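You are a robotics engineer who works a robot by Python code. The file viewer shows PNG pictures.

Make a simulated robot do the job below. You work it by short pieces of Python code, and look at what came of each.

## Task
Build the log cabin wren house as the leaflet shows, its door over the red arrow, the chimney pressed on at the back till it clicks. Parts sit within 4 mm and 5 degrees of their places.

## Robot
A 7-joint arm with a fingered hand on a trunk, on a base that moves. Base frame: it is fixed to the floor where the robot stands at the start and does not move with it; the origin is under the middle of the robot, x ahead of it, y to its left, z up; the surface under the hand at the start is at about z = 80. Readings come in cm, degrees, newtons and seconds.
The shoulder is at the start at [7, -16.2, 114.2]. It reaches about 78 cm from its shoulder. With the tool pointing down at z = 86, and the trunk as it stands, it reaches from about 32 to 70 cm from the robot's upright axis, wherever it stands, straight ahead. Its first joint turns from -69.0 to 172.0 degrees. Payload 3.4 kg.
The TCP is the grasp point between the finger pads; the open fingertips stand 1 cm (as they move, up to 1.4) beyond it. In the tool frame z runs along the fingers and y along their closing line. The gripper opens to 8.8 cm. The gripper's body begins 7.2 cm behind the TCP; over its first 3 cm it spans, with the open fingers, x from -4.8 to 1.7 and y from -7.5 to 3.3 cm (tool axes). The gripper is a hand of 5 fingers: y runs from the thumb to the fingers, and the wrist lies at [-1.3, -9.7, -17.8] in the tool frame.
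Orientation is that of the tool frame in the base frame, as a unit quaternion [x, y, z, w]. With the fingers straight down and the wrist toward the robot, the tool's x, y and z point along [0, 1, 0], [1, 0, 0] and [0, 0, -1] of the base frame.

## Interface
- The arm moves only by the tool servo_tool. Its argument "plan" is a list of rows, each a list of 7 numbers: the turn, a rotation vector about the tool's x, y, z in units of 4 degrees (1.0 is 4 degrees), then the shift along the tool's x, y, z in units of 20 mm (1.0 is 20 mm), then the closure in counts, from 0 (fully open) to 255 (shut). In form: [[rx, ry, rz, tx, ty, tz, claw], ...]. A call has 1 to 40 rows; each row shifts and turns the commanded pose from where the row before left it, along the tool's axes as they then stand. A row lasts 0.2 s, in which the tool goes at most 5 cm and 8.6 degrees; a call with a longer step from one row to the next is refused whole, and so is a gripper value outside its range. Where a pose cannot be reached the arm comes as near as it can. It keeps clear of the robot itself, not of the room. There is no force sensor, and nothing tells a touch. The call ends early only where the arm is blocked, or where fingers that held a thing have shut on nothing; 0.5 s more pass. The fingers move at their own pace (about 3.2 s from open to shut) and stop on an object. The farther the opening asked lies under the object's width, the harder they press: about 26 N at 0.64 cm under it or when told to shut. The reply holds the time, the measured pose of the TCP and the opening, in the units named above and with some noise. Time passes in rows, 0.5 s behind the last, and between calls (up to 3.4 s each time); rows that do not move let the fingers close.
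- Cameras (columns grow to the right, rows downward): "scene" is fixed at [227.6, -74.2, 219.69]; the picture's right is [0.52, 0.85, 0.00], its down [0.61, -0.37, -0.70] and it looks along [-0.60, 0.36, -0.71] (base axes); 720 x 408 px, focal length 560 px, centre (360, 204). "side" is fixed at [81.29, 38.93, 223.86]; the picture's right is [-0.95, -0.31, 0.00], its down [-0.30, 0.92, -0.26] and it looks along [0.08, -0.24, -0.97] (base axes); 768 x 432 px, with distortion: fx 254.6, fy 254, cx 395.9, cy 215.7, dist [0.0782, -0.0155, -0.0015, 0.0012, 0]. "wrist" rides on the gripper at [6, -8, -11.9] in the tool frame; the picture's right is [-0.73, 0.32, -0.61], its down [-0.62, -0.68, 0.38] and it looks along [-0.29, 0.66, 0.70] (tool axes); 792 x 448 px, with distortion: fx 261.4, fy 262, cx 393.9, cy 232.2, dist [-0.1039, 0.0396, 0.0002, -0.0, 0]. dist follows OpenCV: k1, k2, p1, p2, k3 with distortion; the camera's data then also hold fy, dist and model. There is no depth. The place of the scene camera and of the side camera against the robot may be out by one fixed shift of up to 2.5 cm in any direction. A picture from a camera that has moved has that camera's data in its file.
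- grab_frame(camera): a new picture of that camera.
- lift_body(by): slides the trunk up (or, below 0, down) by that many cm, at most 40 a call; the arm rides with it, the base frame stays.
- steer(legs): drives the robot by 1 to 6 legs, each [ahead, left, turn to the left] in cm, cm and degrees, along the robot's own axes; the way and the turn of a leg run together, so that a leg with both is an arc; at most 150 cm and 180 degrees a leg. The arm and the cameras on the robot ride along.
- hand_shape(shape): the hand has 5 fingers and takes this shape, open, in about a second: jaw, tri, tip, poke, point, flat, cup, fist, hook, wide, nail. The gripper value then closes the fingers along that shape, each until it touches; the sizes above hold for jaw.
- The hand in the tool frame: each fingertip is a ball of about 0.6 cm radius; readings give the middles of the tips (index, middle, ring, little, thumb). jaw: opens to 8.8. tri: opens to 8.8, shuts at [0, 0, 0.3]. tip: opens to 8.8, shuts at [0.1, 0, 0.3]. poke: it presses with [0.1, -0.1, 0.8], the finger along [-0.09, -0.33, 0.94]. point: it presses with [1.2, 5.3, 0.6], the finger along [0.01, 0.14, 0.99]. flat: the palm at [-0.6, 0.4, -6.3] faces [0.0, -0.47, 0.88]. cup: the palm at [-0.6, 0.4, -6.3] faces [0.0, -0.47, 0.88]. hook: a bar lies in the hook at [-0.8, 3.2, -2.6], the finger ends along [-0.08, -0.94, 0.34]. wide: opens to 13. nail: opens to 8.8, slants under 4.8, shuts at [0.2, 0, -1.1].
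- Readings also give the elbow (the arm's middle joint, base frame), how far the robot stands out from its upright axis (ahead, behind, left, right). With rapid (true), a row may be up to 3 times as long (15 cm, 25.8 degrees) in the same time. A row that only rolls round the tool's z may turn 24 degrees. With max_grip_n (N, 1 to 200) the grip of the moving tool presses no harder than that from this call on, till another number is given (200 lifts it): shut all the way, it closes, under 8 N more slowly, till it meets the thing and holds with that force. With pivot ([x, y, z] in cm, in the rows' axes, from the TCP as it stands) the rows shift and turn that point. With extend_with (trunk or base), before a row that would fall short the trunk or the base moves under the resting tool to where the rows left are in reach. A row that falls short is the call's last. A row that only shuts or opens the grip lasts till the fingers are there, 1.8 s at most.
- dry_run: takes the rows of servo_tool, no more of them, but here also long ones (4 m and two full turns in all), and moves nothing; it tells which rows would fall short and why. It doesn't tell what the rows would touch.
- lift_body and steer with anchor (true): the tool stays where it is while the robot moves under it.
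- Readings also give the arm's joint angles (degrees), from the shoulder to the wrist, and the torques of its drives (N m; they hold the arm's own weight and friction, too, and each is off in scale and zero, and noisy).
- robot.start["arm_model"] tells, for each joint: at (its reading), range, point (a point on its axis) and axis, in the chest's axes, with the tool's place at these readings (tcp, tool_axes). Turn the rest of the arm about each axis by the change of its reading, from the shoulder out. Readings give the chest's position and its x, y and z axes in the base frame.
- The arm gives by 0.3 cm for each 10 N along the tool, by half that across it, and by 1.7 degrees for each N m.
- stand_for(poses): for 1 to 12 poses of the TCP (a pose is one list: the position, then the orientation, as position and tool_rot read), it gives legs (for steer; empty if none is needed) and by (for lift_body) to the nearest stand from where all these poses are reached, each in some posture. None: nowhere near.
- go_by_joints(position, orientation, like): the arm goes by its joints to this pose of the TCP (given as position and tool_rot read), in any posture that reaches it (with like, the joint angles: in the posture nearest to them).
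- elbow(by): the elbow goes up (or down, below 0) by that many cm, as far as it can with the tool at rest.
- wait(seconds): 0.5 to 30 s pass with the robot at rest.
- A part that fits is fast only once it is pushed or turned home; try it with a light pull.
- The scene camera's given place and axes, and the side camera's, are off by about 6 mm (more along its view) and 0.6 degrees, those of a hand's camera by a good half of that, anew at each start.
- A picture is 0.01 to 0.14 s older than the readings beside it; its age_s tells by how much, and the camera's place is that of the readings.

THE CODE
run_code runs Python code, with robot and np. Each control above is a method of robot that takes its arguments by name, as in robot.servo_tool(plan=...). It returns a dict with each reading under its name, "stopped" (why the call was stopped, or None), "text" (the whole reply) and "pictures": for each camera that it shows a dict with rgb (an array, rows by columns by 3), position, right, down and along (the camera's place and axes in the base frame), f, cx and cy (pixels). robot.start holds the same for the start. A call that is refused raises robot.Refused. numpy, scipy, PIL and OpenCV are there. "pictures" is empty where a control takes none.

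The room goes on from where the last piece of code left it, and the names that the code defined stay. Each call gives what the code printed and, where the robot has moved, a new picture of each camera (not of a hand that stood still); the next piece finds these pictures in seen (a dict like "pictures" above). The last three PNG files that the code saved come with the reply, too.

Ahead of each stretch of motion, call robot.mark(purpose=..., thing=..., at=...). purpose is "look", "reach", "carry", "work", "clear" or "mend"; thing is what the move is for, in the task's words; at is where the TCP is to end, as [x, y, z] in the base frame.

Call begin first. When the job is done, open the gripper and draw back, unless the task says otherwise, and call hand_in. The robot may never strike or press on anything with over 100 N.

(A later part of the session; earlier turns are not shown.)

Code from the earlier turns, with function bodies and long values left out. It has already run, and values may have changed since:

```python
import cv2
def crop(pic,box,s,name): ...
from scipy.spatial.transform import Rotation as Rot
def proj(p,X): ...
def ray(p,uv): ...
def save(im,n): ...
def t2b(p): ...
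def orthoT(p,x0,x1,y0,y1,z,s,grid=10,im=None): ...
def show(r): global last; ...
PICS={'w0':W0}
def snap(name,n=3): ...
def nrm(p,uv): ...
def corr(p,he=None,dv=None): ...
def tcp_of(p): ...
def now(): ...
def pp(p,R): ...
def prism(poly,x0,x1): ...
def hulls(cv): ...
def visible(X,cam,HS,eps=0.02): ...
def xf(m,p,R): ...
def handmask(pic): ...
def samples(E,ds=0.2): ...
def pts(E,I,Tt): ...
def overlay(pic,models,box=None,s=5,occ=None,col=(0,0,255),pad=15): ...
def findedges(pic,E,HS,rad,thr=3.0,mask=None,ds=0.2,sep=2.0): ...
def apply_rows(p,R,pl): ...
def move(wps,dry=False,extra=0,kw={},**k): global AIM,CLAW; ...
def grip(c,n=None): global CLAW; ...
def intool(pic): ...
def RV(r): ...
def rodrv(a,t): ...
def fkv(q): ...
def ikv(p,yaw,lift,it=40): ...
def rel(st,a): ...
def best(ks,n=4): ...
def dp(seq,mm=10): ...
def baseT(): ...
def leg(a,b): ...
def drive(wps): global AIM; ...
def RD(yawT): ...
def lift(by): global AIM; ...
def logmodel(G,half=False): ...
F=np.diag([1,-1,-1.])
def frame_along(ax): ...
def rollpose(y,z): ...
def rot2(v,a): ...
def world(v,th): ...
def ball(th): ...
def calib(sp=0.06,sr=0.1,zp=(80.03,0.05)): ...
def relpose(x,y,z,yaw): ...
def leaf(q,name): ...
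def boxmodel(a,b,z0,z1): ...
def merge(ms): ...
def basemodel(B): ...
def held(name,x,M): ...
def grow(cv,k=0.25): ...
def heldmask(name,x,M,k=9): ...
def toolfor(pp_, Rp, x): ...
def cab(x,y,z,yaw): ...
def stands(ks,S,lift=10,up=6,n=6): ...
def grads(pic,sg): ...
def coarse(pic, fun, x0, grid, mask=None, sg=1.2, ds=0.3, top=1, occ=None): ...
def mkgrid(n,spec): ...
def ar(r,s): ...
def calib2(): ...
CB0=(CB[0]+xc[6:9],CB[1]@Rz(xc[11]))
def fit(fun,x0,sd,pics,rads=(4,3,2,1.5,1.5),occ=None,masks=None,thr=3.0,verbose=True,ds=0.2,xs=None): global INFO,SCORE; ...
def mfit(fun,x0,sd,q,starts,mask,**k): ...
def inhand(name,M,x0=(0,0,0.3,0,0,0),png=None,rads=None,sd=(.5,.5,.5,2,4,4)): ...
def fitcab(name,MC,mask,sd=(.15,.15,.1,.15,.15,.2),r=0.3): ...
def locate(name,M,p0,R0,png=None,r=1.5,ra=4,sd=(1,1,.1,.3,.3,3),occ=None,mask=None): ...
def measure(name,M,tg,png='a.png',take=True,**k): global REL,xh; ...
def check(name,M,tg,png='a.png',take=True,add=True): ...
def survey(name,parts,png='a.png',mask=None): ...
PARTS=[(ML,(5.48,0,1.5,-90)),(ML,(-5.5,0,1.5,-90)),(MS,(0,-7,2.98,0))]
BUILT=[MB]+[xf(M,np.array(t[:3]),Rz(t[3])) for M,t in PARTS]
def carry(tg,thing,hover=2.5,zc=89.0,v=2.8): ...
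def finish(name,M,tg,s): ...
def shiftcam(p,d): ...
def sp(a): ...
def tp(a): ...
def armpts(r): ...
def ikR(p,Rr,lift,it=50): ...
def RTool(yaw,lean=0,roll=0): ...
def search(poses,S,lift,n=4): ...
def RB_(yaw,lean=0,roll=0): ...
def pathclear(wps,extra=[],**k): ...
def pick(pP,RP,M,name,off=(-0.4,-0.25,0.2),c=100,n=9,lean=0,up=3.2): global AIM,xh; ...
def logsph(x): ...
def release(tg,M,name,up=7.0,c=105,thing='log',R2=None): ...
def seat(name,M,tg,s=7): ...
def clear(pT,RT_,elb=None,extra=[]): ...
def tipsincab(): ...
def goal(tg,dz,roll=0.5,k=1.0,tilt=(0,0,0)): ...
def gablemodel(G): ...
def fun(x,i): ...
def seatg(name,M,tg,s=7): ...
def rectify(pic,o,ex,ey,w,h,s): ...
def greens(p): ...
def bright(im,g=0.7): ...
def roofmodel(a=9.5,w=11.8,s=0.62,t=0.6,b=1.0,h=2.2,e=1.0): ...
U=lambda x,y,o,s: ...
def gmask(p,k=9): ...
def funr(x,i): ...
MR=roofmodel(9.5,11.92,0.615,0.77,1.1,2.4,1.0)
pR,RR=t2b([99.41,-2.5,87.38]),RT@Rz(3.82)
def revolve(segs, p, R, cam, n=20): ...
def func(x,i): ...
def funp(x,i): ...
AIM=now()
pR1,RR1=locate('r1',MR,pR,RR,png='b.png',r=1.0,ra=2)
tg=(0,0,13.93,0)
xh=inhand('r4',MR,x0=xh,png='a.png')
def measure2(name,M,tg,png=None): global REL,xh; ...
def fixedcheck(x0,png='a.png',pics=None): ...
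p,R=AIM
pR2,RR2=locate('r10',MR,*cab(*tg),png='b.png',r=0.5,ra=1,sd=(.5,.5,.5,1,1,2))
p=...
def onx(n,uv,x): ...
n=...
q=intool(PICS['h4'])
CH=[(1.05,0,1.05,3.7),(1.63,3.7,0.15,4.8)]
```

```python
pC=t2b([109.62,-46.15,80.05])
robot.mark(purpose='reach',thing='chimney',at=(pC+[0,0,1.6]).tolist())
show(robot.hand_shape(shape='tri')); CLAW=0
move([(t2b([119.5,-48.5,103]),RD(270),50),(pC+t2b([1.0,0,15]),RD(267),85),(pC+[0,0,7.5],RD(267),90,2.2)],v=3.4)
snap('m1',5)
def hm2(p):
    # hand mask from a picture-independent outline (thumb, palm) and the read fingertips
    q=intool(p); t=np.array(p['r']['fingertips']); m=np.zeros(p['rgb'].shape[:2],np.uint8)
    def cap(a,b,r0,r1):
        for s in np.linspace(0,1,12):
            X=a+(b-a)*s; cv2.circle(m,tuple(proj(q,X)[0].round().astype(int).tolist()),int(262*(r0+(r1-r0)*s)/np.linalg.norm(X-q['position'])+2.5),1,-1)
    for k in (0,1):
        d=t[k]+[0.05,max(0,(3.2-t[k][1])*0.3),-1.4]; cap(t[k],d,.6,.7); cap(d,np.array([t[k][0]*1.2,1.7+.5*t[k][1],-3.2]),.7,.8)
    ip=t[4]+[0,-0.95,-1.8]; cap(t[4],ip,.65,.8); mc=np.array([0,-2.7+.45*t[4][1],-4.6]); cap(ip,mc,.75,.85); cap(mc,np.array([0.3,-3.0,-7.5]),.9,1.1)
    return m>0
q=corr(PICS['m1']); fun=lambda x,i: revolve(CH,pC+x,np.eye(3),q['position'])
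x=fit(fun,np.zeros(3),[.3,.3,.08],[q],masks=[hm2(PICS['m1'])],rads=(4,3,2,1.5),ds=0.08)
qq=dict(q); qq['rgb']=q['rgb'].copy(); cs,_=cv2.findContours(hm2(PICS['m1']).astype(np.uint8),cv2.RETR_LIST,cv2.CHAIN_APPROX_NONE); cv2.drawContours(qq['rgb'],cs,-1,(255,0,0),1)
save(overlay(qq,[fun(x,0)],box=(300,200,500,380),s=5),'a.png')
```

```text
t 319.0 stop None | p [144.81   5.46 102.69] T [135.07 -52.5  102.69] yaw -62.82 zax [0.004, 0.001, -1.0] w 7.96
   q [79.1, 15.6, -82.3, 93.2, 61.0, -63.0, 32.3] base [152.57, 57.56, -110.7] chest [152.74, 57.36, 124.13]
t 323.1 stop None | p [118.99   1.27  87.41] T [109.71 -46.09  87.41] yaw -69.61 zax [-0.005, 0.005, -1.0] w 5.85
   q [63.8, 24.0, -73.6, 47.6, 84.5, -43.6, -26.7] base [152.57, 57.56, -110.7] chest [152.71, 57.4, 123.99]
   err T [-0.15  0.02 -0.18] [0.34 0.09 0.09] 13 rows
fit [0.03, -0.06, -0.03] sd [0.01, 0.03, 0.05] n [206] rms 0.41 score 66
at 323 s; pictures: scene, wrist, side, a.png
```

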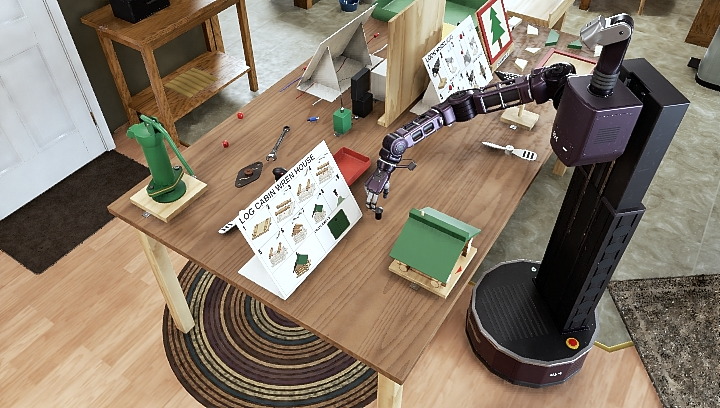

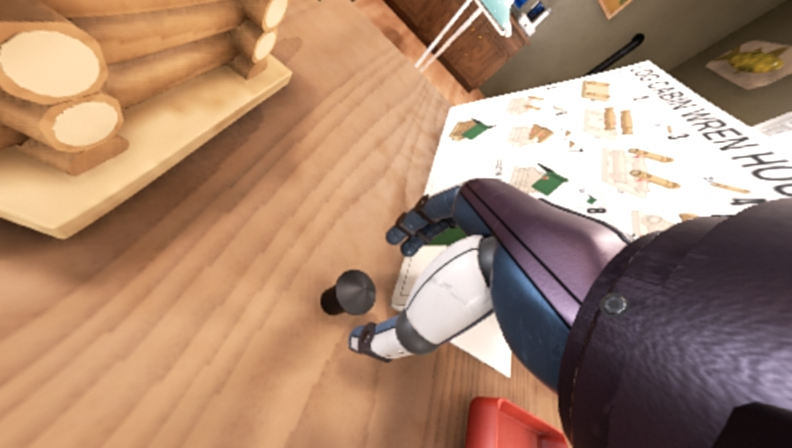

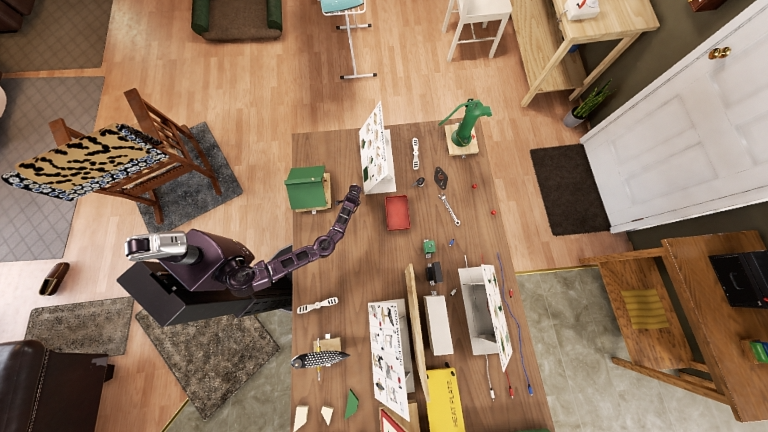

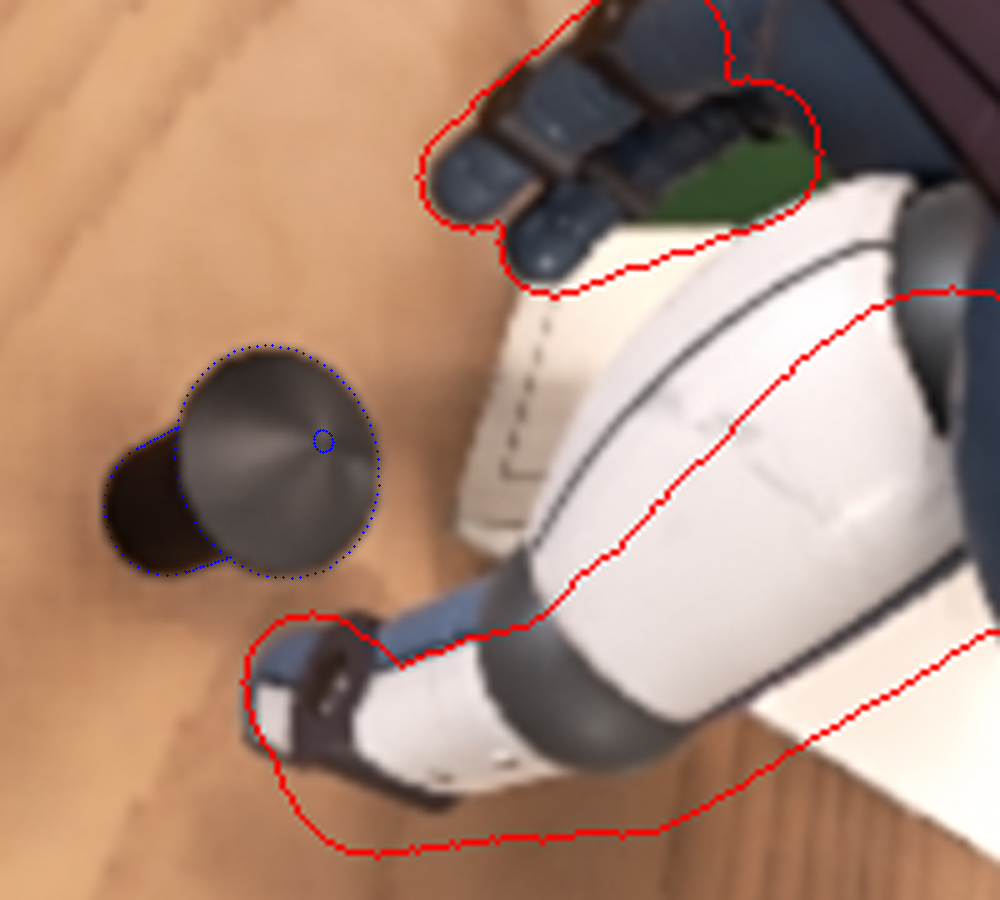

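```python
pC=pC+x; p,R=tcp_of(PICS['m1']); e=p-AIM[0]
g=pC+[0,0,1.65]-0.8*e
move([(g+[0,0,2.0],RD(267),100),(g,RD(267),118,1.2)],v=1.8,blend=1)
snap('m2',6)
def hm2(p):
    q=intool(p); t=np.array(p['r']['fingertips']); m=np.zeros(p['rgb'].shape[:2],np.uint8)
    def cap(a,b,r0,r1):
        for s in np.linspace(0,1,12):
            X=a+(b-a)*s; cv2.circle(m,tuple(proj(q,X)[0].round().astype(int).tolist()),int(262*(r0+(r1-r0)*s)/np.linalg.norm(X-q['position'])+3),1,-1)
    ip=t[4]+[0,-0.75,-1.7]; cap(t[4],ip,.65,.8); mc=np.array([0,-2.2+.65*t[4][1],-4.3]); cap(ip,mc,.72,.8)
    w=(p['rgb'].min(2)>150).astype(np.uint8); w[:,:398]=0; w[:225]=0; w[360:]=0
    return (m>0)|(cv2.dilate(w,np.ones((7,7),np.uint8))>0)
Q=[corr(PICS[n]) for n in ('m1','m2','c2','s4')]; MK=[hm2(PICS['m1']),hm2(PICS['m2']),None,None]
def func(x,i): return revolve([(x[3],0,x[3],x[4]),(x[5],x[4],x[7],x[4]+x[6])],pC+x[:3]+x[8+3*i:11+3*i],np.eye(3),Q[i]['position'],32)
xc=fit(func,np.r_[0,0,0,1.05,3.7,1.62,1.1,.15,np.zeros(12)],[.3,.3,.08,.1,.1,.1,.1,.05]+[.04]*6+[.15]*6,Q,masks=MK,rads=(4,3,2,1.5),ds=0.08)
p,R=tcp_of(PICS['m2']); print('in tool',R.T@(pC+xc[:3]+xc[11:14]-p),last['fingertips'])
def showmask(q,m):
    qq=dict(q); qq['rgb']=bright(q['rgb']); cs,_=cv2.findContours(m.astype(np.uint8),cv2.RETR_LIST,cv2.CHAIN_APPROX_NONE); cv2.drawContours(qq['rgb'],cs,-1,(255,0,0),1); return qq
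save(overlay(showmask(Q[1],MK[1]),[func(xc,1)],box=(330,210,470,350),s=7),'a.png')
```

```text
t 324.5 stop None | p [119.12   1.05  81.47] T [109.74 -46.34  81.47] yaw -69.61 zax [-0.005, 0.005, -1.0] w 4.74
   q [59.6, 14.7, -68.0, 28.3, 90.2, -40.2, -44.4] base [152.57, 57.56, -110.7] chest [152.74, 57.38, 123.99]
   err T [-0.08  0.02 -0.28] [0.22 0.23 0.03] 5 rows
fit [-0.02, 0.1, 0.03, 1.06, 3.74, 1.59, 1.06, 0.11, 0.03, -0.06, 0.03, -0.02, 0.07, -0.02, -0.01, -0.06, -0.01, -0.07, -0.0, 0.03] sd [0.03, 0.05, 0.06, 0.01, 0.02, 0.01, 0.03, 0.02, 0.03, 0.03, 0.04, 0.03, 0.03, 0.03, 0.05, 0.12, 0.06, 0.14, 0.05, 0.06] n [184, 149, 216, 225] rms 0.28 score 216
in tool [-0.01 -0.16  1.51] [[0.63, 3.0, 0.39], [-0.69, 3.03, 0.34], [-2.09, -0.6, -4.6], [-3.1, -0.74, -5.26], [-0.02, -2.91, 0.29]]
at 324 s; pictures: scene, wrist, side, a.png
```

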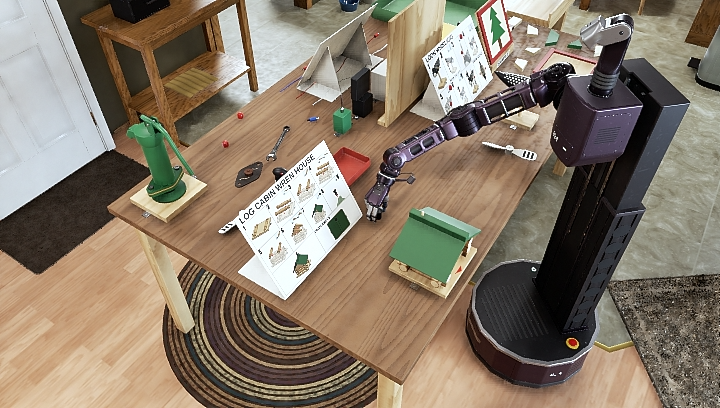

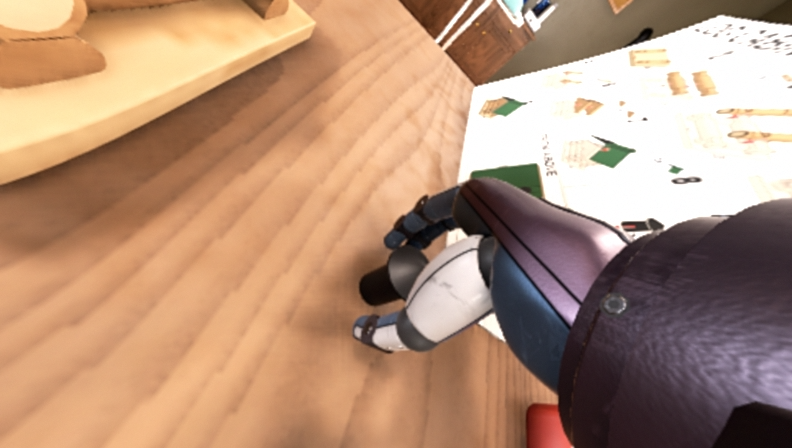

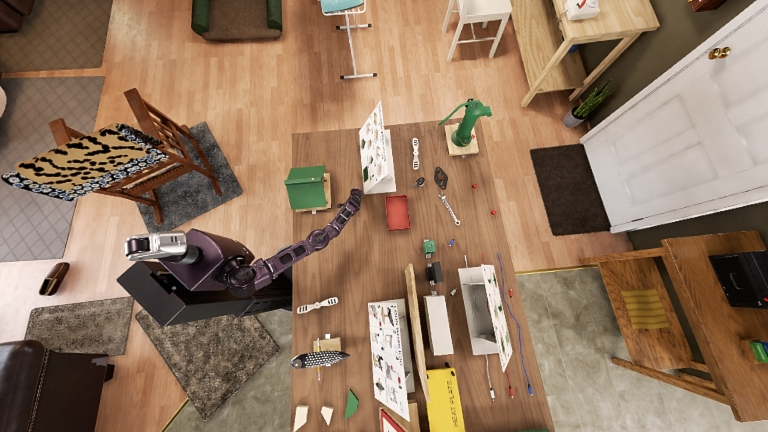

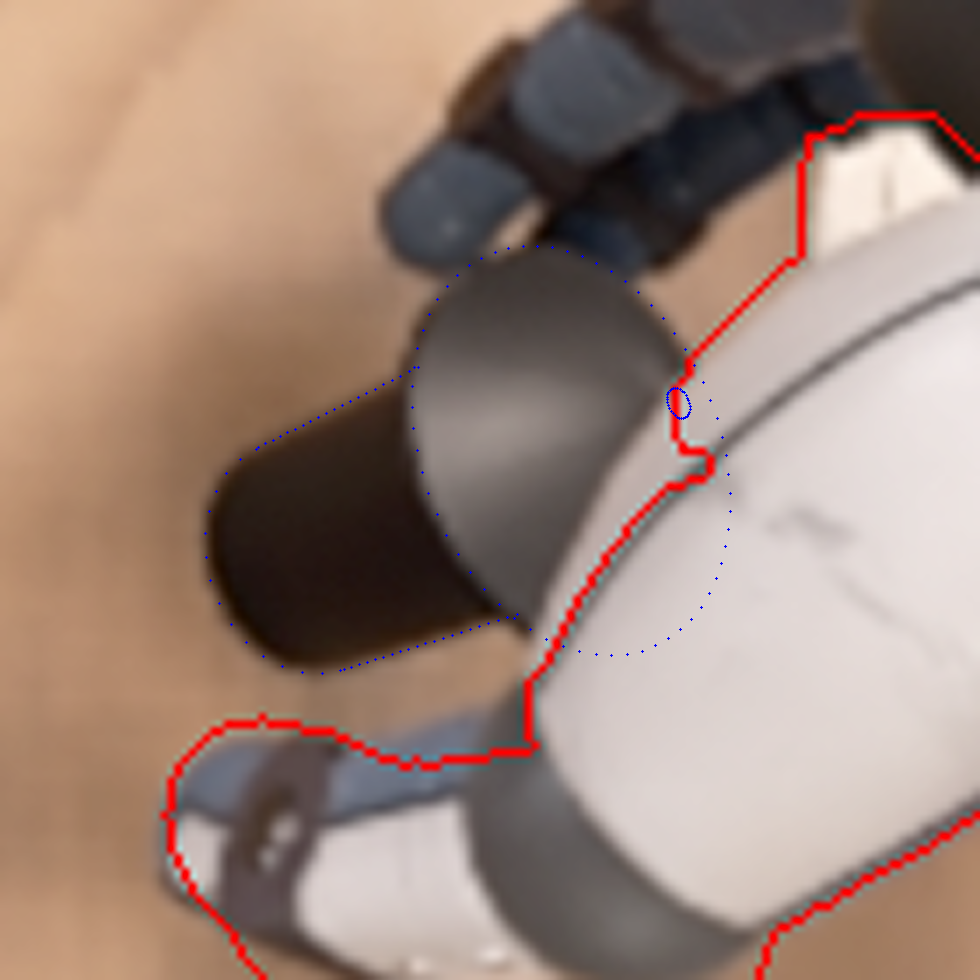

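```python
CH=[(1.06,0,1.06,3.74),(1.59,3.74,0.11,4.8)]
def chim(name,x0,png='a.png',sd=(.3,.3,.04,5,5),q=None):
    q=intool(PICS[name]); m=hm2(PICS[name])
    fun=lambda x,i: revolve(CH,x[:3],RV([x[3],x[4],0])@F,q['position'],32)
    x0=np.array(x0,float); st=coarse(q,fun,x0,mkgrid(5,{0:ar(.3,.15),1:ar(.3,.15),3:ar(4,4),4:ar(4,4)}),m,top=3,ds=0.1)[0]
    x=mfit(fun,x0,sd,q,[x0]+st,m,ds=0.08)
    if png: save(overlay(showmask(q,m),[fun(x,0)],box=(330,210,470,350),s=7,col=(0,255,255)),png)
    return x
c0=chim('m2',[0,-.16,1.51,0,0],png=None)
grip(255,14)
snap('m3',6); c1=chim('m3',c0); print(last['fingertips'])
```

```text
fit [-0.01, -0.17, 1.5, -0.22, 0.29] sd [0.02, 0.02, 0.03, 0.26, 0.24] n [148] rms 0.29 score 63 of [63, 63, 63, 63]
t 326.6 stop None | p [119.13   1.03  81.48] T [109.74 -46.37  81.48] yaw -69.61 zax [-0.005, 0.005, -1.0] w 1.27
   q [59.6, 14.6, -68.1, 28.2, 90.2, -40.1, -44.3] base [152.57, 57.56, -110.7] chest [152.73, 57.39, 123.99]
   tips [[0.75, 1.02, 0.24], [-0.65, 1.19, 0.37]] [0.13, -1.57, 0.29]
fit [-0.06, -0.22, 1.49, 2.36, 3.29] sd [0.02, 0.03, 0.04, 0.46, 0.34] n [95] rms 0.25 score 30 of [21, 30, 30, 30]
[[0.75, 1.02, 0.24], [-0.65, 1.19, 0.37], [-2.13, -0.66, -5.03], [-2.96, -0.7, -5.49], [0.13, -1.57, 0.29]]
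at 327 s; pictures: scene, wrist, side, a.png
```

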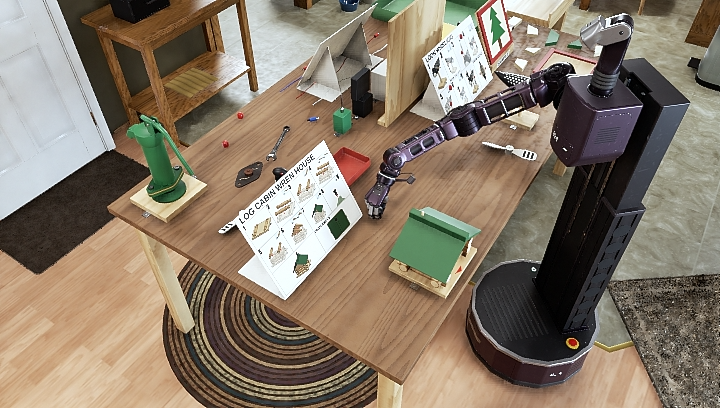

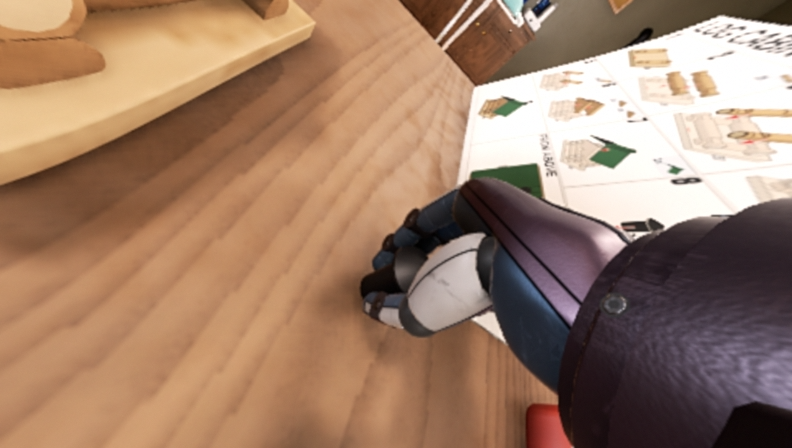

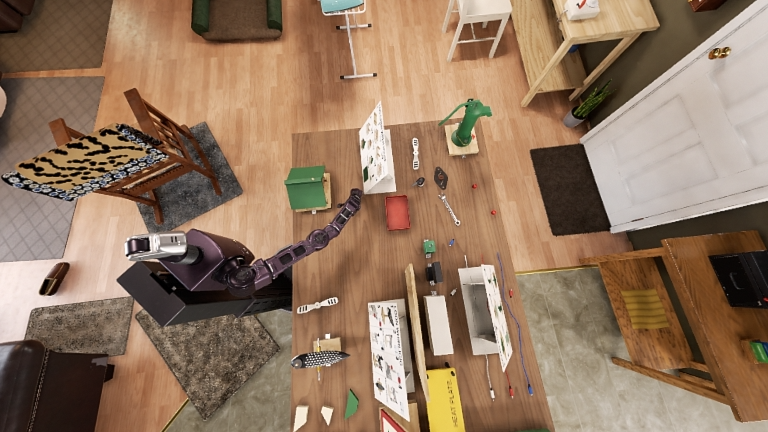

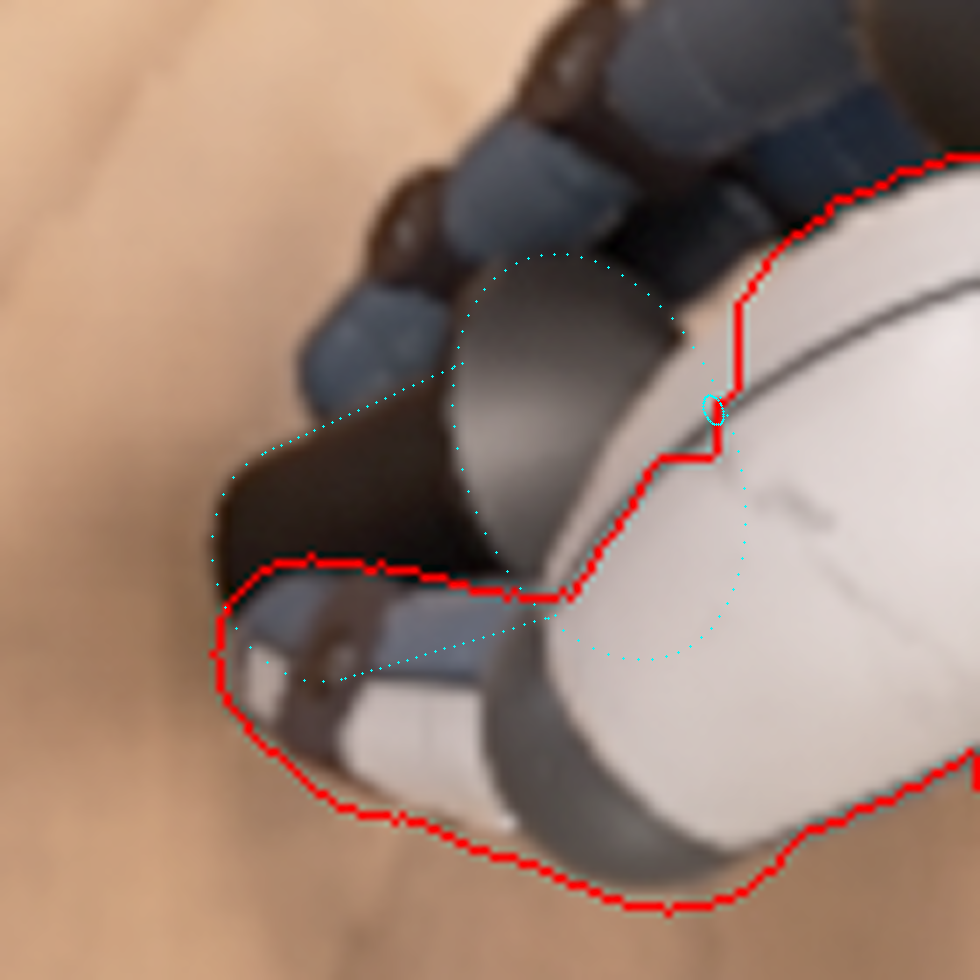

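```python
peg=pR2+CB0[1]@[-5.5,0,2.4]
robot.mark(purpose='carry',thing='chimney',at=(peg+[0,0,1.5]).tolist())
p,R=AIM
move([(p+[0,0,3.5],R,255)],v=1.5)
snap('m4',4); c2=chim('m4',c1,png='b.png'); print(last['fingertips'])
assert last['gripper_width']>0.9 and np.abs(c2[:3]-c1[:3]).max()<0.2 and np.abs(c2[3:]).max()<8
def ctool(P,c,yaw=267):
    Rt=RD(yaw)@RV([c[3],c[4],0]).T; return P-Rt@c[:3],Rt
pa,Ra=ctool(peg+CB0[1]@[-1.8,0,2.8],c2)
move([(t2b([112.5,-47.5,97]),Ra,255),(t2b([120,-51,103]),Ra,255),(pa,Ra,255,2.0)],v=3.0)
snap('m5',8); c3=chim('m5',c2)
```

```text
t 327.9 stop None | p [119.1    0.88  85.09] T [109.65 -46.49  85.09] yaw -69.61 zax [-0.007, 0.003, -1.0] w 1.27
   q [63.1, 21.3, -75.2, 42.1, 88.0, -41.1, -31.1] base [152.57, 57.56, -110.7] chest [152.7, 57.38, 123.91]
   err T [-0.16 -0.15 -0.16] [0.26 0.25 0.01] 4 rows
fit [-0.05, -0.23, 1.49, 2.42, 3.3] sd [0.02, 0.03, 0.04, 0.48, 0.37] n [80] rms 0.24 score 27 of [27, 27, 27, 27]
[[0.75, 1.02, 0.24], [-0.65, 1.19, 0.37], [-2.12, -0.34, -5.47], [-3.07, -0.49, -5.92], [0.13, -1.57, 0.29]]
t 330.8 stop None | p [137.91   2.46 102.02] T [127.54 -52.51 102.02] yaw -69.77 zax [-0.041, -0.056, -0.998] w 1.22
   q [78.7, 20.8, -82.2, 89.5, 57.3, -60.4, 30.9] base [152.57, 57.56, -110.7] chest [152.67, 57.35, 123.75]
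   err T [-0.02  0.03 -0.21] [ 0.14 -0.01 -0.28] 13 rows
fit [-0.04, -0.24, 1.48, 3.3, 2.17] sd [0.02, 0.03, 0.04, 0.4, 0.3] n [95] rms 0.26 score 35 of [34, 34, 35, 34]
at 331 s; pictures: scene, wrist, side, b.png, a.png
```

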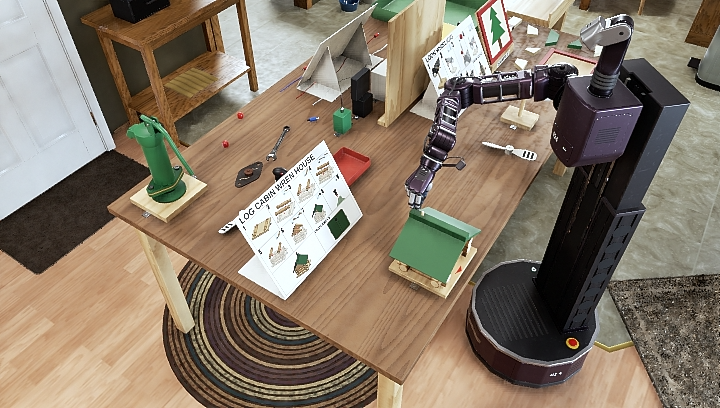

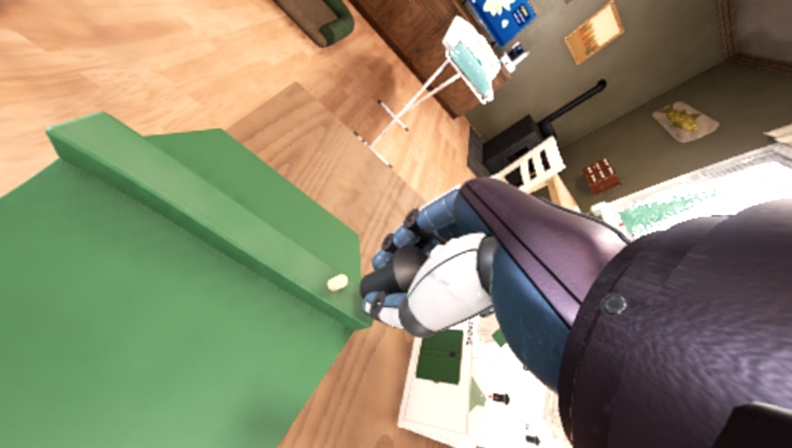

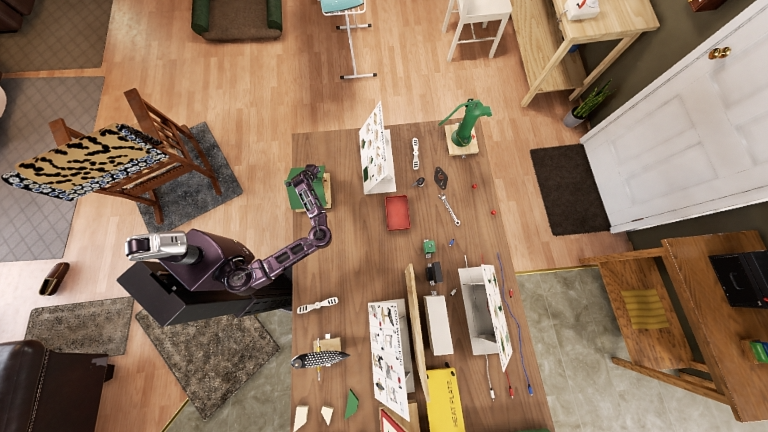

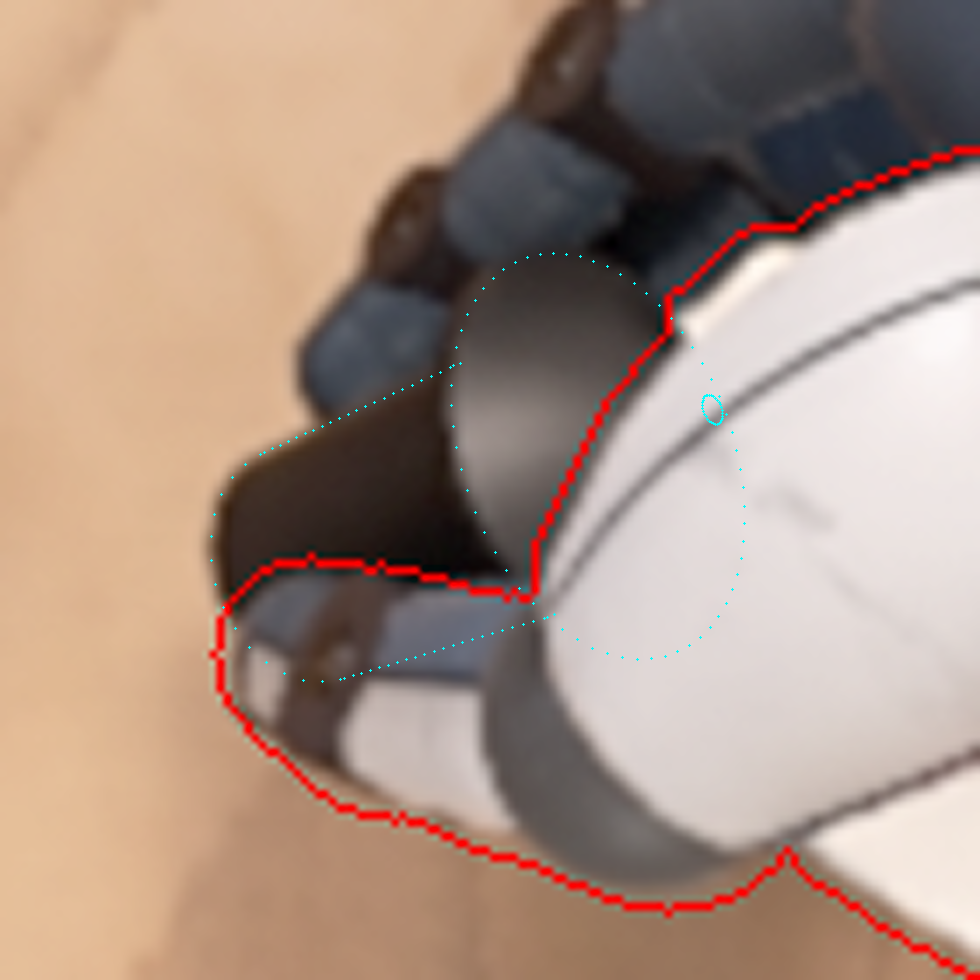

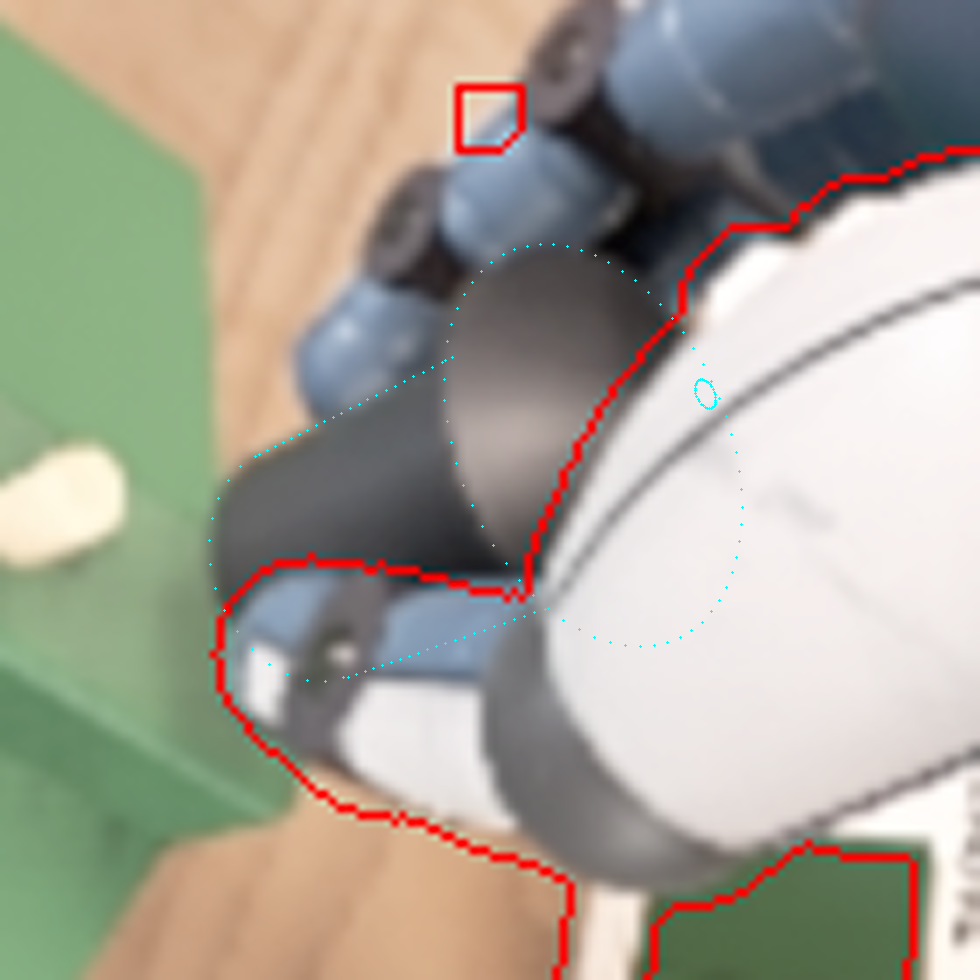

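```python
names=['m5','r1','r3','r9','r5']; Q=[corr(PICS[n]) for n in names]
def roofpose(n,p0,R0,png=None):
    q=corr(PICS[n]); fun=lambda x,i: xf(MR,p0+R0@x[:3],R0@RV(x[3:])); m=gmask(q,7)|hm2(PICS[n])
    if n[0]=='m': cv2.circle(m.view(np.uint8),(380,286),24,1,-1)
    x=fit(fun,np.zeros(6),[.3,.3,.3,1,1,1],[q],masks=[m],rads=(4,3,2,1.5,1.5),thr=2)
    if png: save(overlay(q,[fun(x,0)]),png)
    return p0+R0@x[:3],R0@RV(x[3:])
p,R=tcp_of(PICS['r5']); P0=[(pR2,RR2),(pR1,RR1),(pR1,RR1),(pR2,RR2),(p+R@[-.3,-.37,1.21],R@RV([-.99,-.71,4.91])@F)]
RP=[roofpose(n,*a,png='b.png' if n=='m5' else None) for n,a in zip(names,P0)]
ims=[]
def funp(x,i): return revolve([(x[2],0,x[2],x[3]-x[4]),(x[2],x[3]-x[4],x[2]-x[5],x[3])],RP[i][0]+RP[i][1]@[x[0],x[1],2.4],RP[i][1],Q[i]['position'],16)
for i in range(5):
    xp=fit(lambda x,j:funp(x,i),[-5.5,0,.4,1.4,.2,.12],[.2,.2,.05,.1,.02,.02],[Q[i]],masks=[np.zeros((448,792),bool)],rads=(3,2,1.5,1.5),ds=0.06,thr=12)
    ims.append(cv2.resize(overlay(Q[i],[funp(xp,i)],pad=6),(320,320),interpolation=cv2.INTER_AREA))
    if i==0: xp0=xp
save(np.hstack(ims),'a.png')
def relchim(n,c,rp,pg=(-5.5,0,2.4)):
    p,R=tcp_of(PICS[n]); pc=p+R@c[:3]; ax=(R@RV([c[3],c[4],0])@F)[:,2]
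    off=rp[1].T@(pc-rp[0])-pg; lean=np.degrees((rp[1].T@ax)[:2]); print('CHIM off',off,'lean',lean,'| by readings',CB0[1].T@(pc-peg),np.degrees((CB0[1].T@ax)[:2])); return off,lean
relchim('m5',c3,RP[0])
```

```text
fit [-0.07, 0.03, 0.01, -0.17, 0.11, -0.16] sd [0.01, 0.01, 0.01, 0.03, 0.08, 0.05] n [505] rms 0.38 score 258
fit [0.0, -0.0, -0.01, -0.02, 0.05, -0.02] sd [0.01, 0.01, 0.02, 0.06, 0.14, 0.05] n [619] rms 0.24 score 258
fit [-0.08, 0.08, -0.08, -0.04, 0.32, -0.26] sd [0.01, 0.01, 0.01, 0.04, 0.1, 0.06] n [329] rms 0.39 score 163
fit [0.02, 0.01, 0.04, -0.03, 0.09, -0.14] sd [0.01, 0.01, 0.01, 0.04, 0.11, 0.07] n [284] rms 0.33 score 177
fit [0.01, 0.12, -0.06, -0.52, 0.03, -0.08] sd [0.01, 0.01, 0.01, 0.05, 0.11, 0.07] n [309] rms 0.40 score 159
fit [-5.59, -0.21, 0.42, 1.39, 0.2, 0.12] sd [0.02, 0.02, 0.01, 0.05, 0.02, 0.02] n [88] rms 0.25 score 26
fit [-5.64, -0.09, 0.41, 1.36, 0.2, 0.12] sd [0.04, 0.02, 0.02, 0.07, 0.02, 0.02] n [85] rms 0.24 score 17
fit [-5.75, -0.18, 0.41, 1.35, 0.2, 0.12] sd [0.03, 0.02, 0.01, 0.04, 0.02, 0.02] n [66] rms 0.30 score 22
fit [-5.75, -0.26, 0.42, 1.44, 0.2, 0.12] sd [0.02, 0.02, 0.01, 0.04, 0.02, 0.02] n [77] rms 0.22 score 28
fit [-5.71, -0.26, 0.42, 1.37, 0.2, 0.12] sd [0.02, 0.02, 0.01, 0.03, 0.02, 0.02] n [76] rms 0.25 score 26
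CHIM off [-1.74 -0.07  2.59] lean [ 1.05 -1.6 ] | by readings [-1.81  0.05  2.6 ] [ 1.04 -1.11]
at 331 s; pictures: b.png, a.png
```

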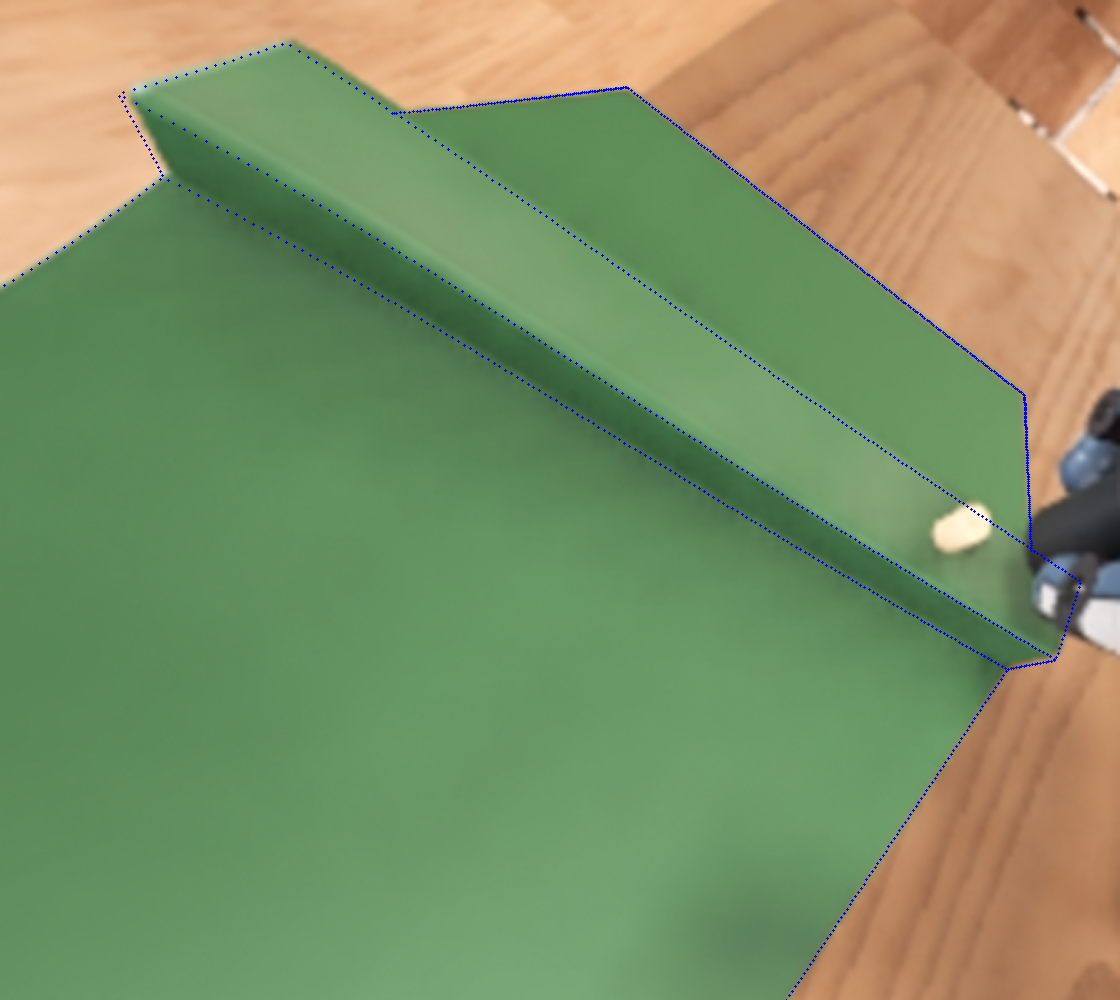

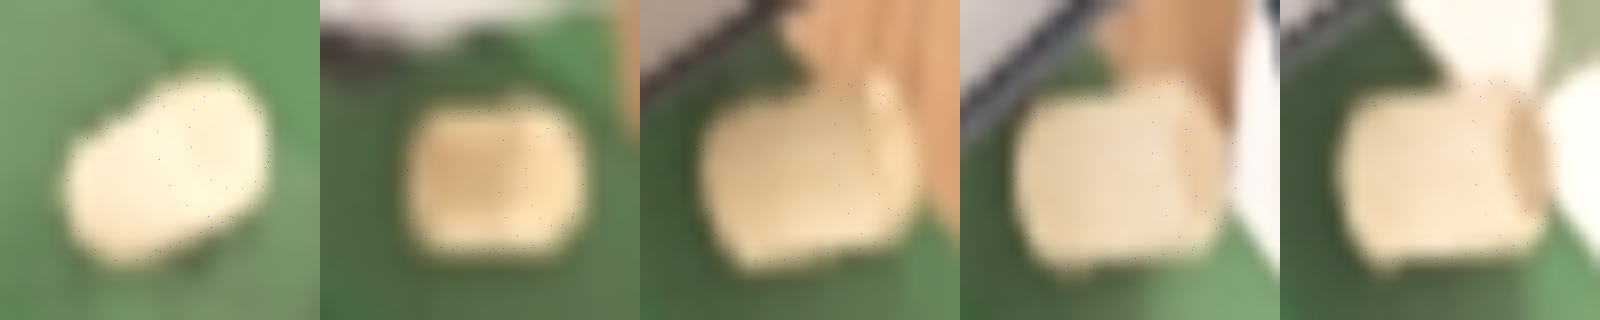

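```python
def roofmodel2(a=9.5,w=11.92,s=0.615,t=0.77,b=1.1,h=2.65,ch=0.2,ar_=9.45):
    c=1/np.hypot(1,s); tv=t/c; E=[]; cv=[]; rg=[]
    for g in (-1,1):
        yo=w+t*s*c
        P=[(0,0),(g*w,-s*w),(g*yo,tv-s*yo),(g*b,tv-s*b),(g*b,h-ch),(g*(b-ch),h),(0,h)]
        for sx in (-1,1): E+=[[(sx*(a if i<3 else ar_),*P[i]),(sx*(a if i<3 else ar_),*P[i+1])] for i in range(6)]
        E+=[[(-a,*P[i]),(a,*P[i])] for i in range(1,6)]
        cv.append(np.array([(x,*p) for x in (-a,a) for p in [P[0],P[1],P[2],(0,tv)]],float)); rg+=[(x,*p) for x in (-ar_,ar_) for p in P[3:6]]
    return np.array(E,float),cv+[np.array(rg,float)]
names=['m5','r1','r9','r5','r10','k4','g4','k1']; Q=[corr(PICS[n]) for n in names]
P0=[RP[0],RP[1],RP[3],RP[4],(pR2,RR2),(pR,RR),(pR,RR),(pR,RR)]
MK=[]
for n,q,(p0,R0) in zip(names,Q,P0):
    m=gmask(q,7)
    if n[0]=='m': cv2.circle(m.view(np.uint8),(380,286),24,1,-1)
    if n not in('r10','k1'): cv2.circle(m.view(np.uint8),tuple(proj(q,p0+R0@[-5.5,0,3.3])[0].round().astype(int).tolist()),16,0,-1)
    MK.append(m)
def funj(x,i):
    d=x[13+6*i:19+6*i]; p=P0[i][0]+P0[i][1]@d[:3]; R=P0[i][1]@RV(d[3:])
    return merge([xf(roofmodel2(*x[:8]),p,R),revolve([(x[10],0,x[10],x[11]-x[12]),(x[10],x[11]-x[12],x[10]-x[12],x[11])],p+R@[x[8],x[9],x[5]],R,Q[i]['position'],16)])
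x0=np.r_[9.5,11.92,.615,.77,1.1,2.62,.2,9.45,-5.5,0,.41,1.35,.1,np.zeros(48)]
xj=fit(funj,x0,[.05,.1,.01,.05,.05,.2,.1,.1,.1,.02,.03,.1,.02]+[.1,.1,.1,.3,.3,.3]*8,Q,masks=MK,rads=(3,2,1.5,1.5),thr=2,ds=0.25)
save(overlay(Q[0],[funj(xj,0)]),'a.png'); save(overlay(Q[2],[funj(xj,2)],box=(420,300,520,400),s=9),'b.png')
```

```text
fit [9.49, 11.99, 0.62, 0.76, 1.17, 2.5, 0.16, 9.41, -5.55, -0.02, 0.4, 1.35, 0.12, 0.0, -0.06, 0.05, 0.26, 0.01, -0.04, -0.0, -0.05, 0.03, 0.28, -0.04, -0.04, 0.01, -0.07, 0.06, 0.25, 0.07, 0.06, 0.02, -0.07, 0.06, 0.23, 0.13, 0.07, 0.03, -0.06, 0.02, 0.2, 0.26, -0.12, -0.01, -0.09, 0.02, -0.04, 0.33, -0.17, -0.04, -0.06, 0.11, 0.34, -0.25, -0.04, -0.02, -0.05, -0.01, 0.26, 0.14, 0.16] sd [0.01, 0.02, 0.0, 0.01, 0.0, 0.02, 0.01, 0.02, 0.02, 0.01, 0.01, 0.02, 0.01, 0.01, 0.01, 0.03, 0.05, 0.07, 0.05, 0.02, 0.01, 0.04, 0.07, 0.11, 0.05, 0.01, 0.01, 0.02, 0.06, 0.09, 0.06, 0.01, 0.01, 0.02, 0.06, 0.09, 0.06, 0.01, 0.01, 0.03, 0.05, 0.09, 0.04, 0.06, 0.01, 0.04, 0.09, 0.1, 0.08, 0.03, 0.06, 0.04, 0.25, 0.15, 0.15, 0.08, 0.04, 0.06, 0.18, 0.26, 0.21] n [524, 578, 358, 365, 439, 508, 310, 154] rms 0.35 score 1591
at 331 s; pictures: a.png, b.png
```

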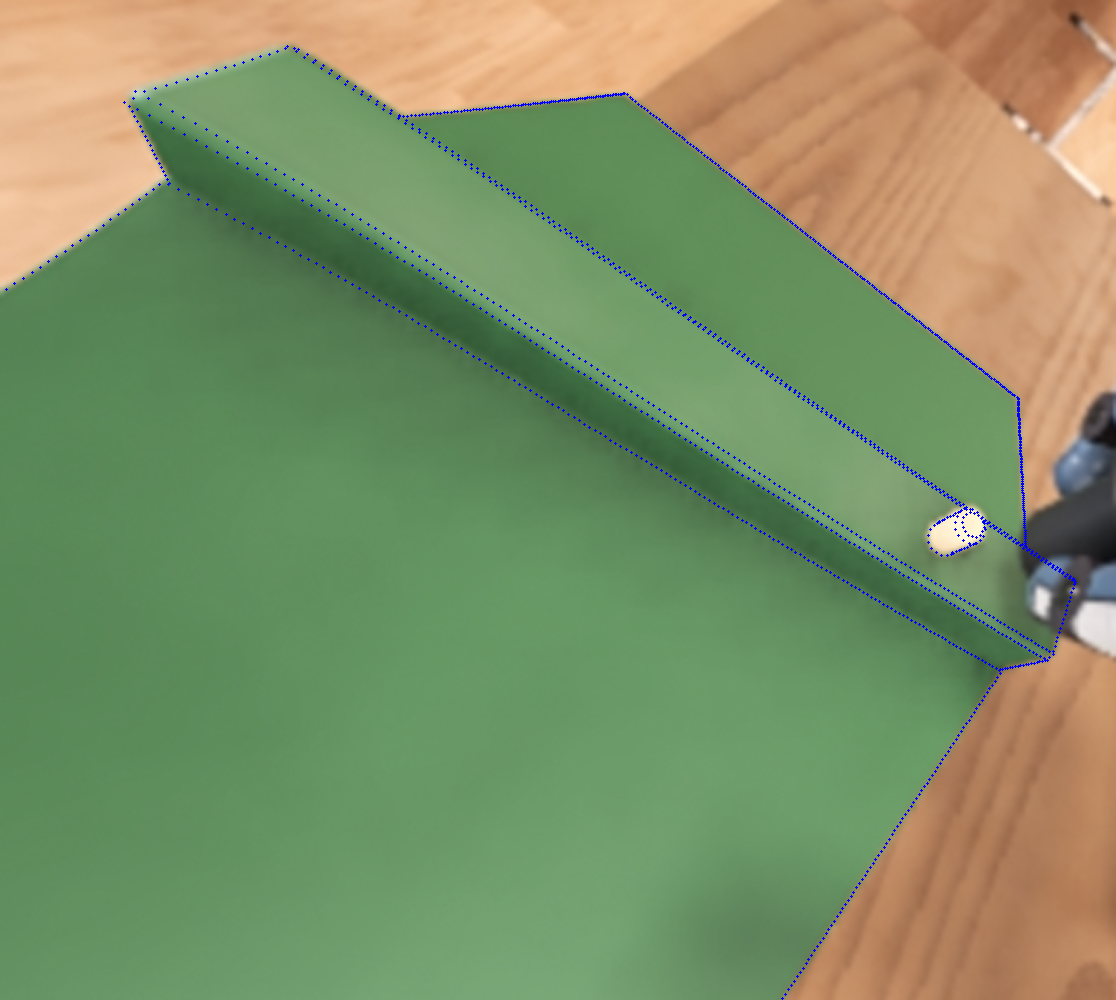

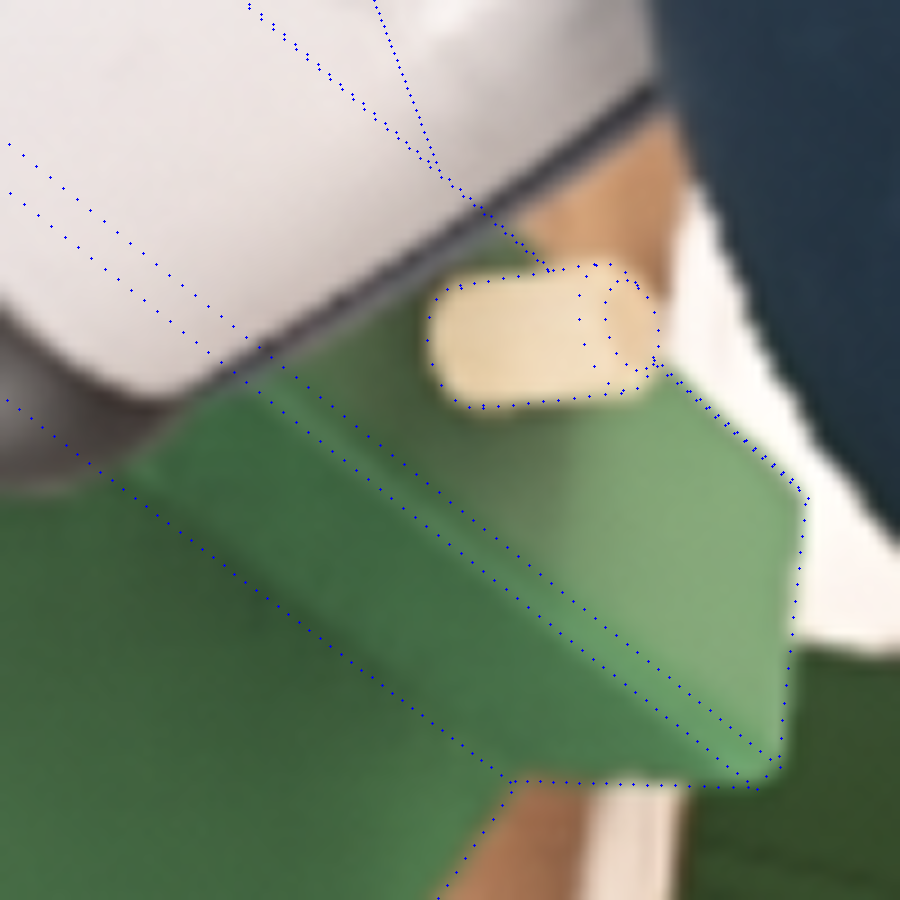

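```python
MR0=MR; MR=roofmodel2(*xj[:8]); PG=np.array([xj[8],xj[9],xj[5]])
rp5=(P0[0][0]+P0[0][1]@xj[13:16],P0[0][1]@RV(xj[16:19])); peg=rp5[0]+rp5[1]@PG
relchim('m5',c3,rp5,PG); rpx=roofpose('m5',*rp5); relchim('m5',c3,rpx,PG)
def cgoal(n,c,rp,d,k=1.0):
    p,R=tcp_of(PICS[n]); pc=p+R@c[:3]; ax=(R@RV([c[3],c[4],0])@F)[:,2]
    dR=Rot.from_rotvec(k*np.cross(ax,rp[1][:,2])).as_matrix(); P=rp[0]+rp[1]@(PG+d)
    return AIM[0]+(P+dR@(p-pc))-p,dR@AIM[1]
def cmeas(n,c,sdz=0.04,png='a.png'):
    snap(n,8); c=chim(n,c,png=png,sd=(.3,.3,sdz,5,5)); rp=roofpose(n,*rp5); off,lean=relchim(n,c,rp,PG); print('   torques',last['joint torques'],'tips',[last['fingertips'][k] for k in (0,1,4)]); return c,rp,off,lean
move([(*cgoal('m5',c3,rp5,[-0.05,0,2.3]),255,0.7),(*cgoal('m5',c3,rp5,[0,0,1.7]),255,0.35)],v=0.7,blend=0.1,extra=1)
c4,rp6,off,lean=cmeas('m6',np.r_[c3[:2],1.49,c3[3:]])
```

```text
CHIM off [-1.69  0.03  2.45] lean [ 1.04 -1.34] | by readings [-1.69  0.06  2.45] [ 1.04 -1.11]
fit [-0.01, 0.01, 0.01, 0.01, -0.06, 0.01] sd [0.01, 0.0, 0.01, 0.03, 0.07, 0.05] n [631] rms 0.35 score 292
CHIM off [-1.68  0.03  2.45] lean [ 1.1  -1.33] | by readings [-1.69  0.06  2.45] [ 1.04 -1.11]
t 332.3 stop None | p [139.26   3.   101.19] T [129.   -52.55 101.19] yaw -69.77 zax [-0.016, -0.068, -0.998] w 1.22
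   q [77.0, 20.5, -82.1, 91.5, 54.7, -59.8, 34.0] base [152.57, 57.56, -110.7] chest [152.66, 57.34, 123.75]
   err T [-0.22 -0.13 -0.28] [ 0.37 -0.04 -0.28] 7 rows
fit [-0.05, -0.2, 1.49, 2.81, 2.09] sd [0.02, 0.04, 0.04, 0.45, 0.32] n [92] rms 0.31 score 31 of [31, 31, 31, 19]
fit [-0.07, -0.05, -0.05, 0.05, -0.1, 0.01] sd [0.01, 0.01, 0.01, 0.03, 0.08, 0.05] n [557] rms 0.33 score 269
CHIM off [-0.15 -0.14  1.68] lean [0.19 0.3 ] | by readings [-0.22 -0.18  1.62] [0.1  0.49]
   torques [12.98, 0.13, 5.54, 0.91, -0.18, 0.3, 0.02] tips [[0.75, 1.02, 0.24], [-0.65, 1.19, 0.37], [0.13, -1.57, 0.29]]
at 332 s; pictures: scene, wrist, side, a.png
```

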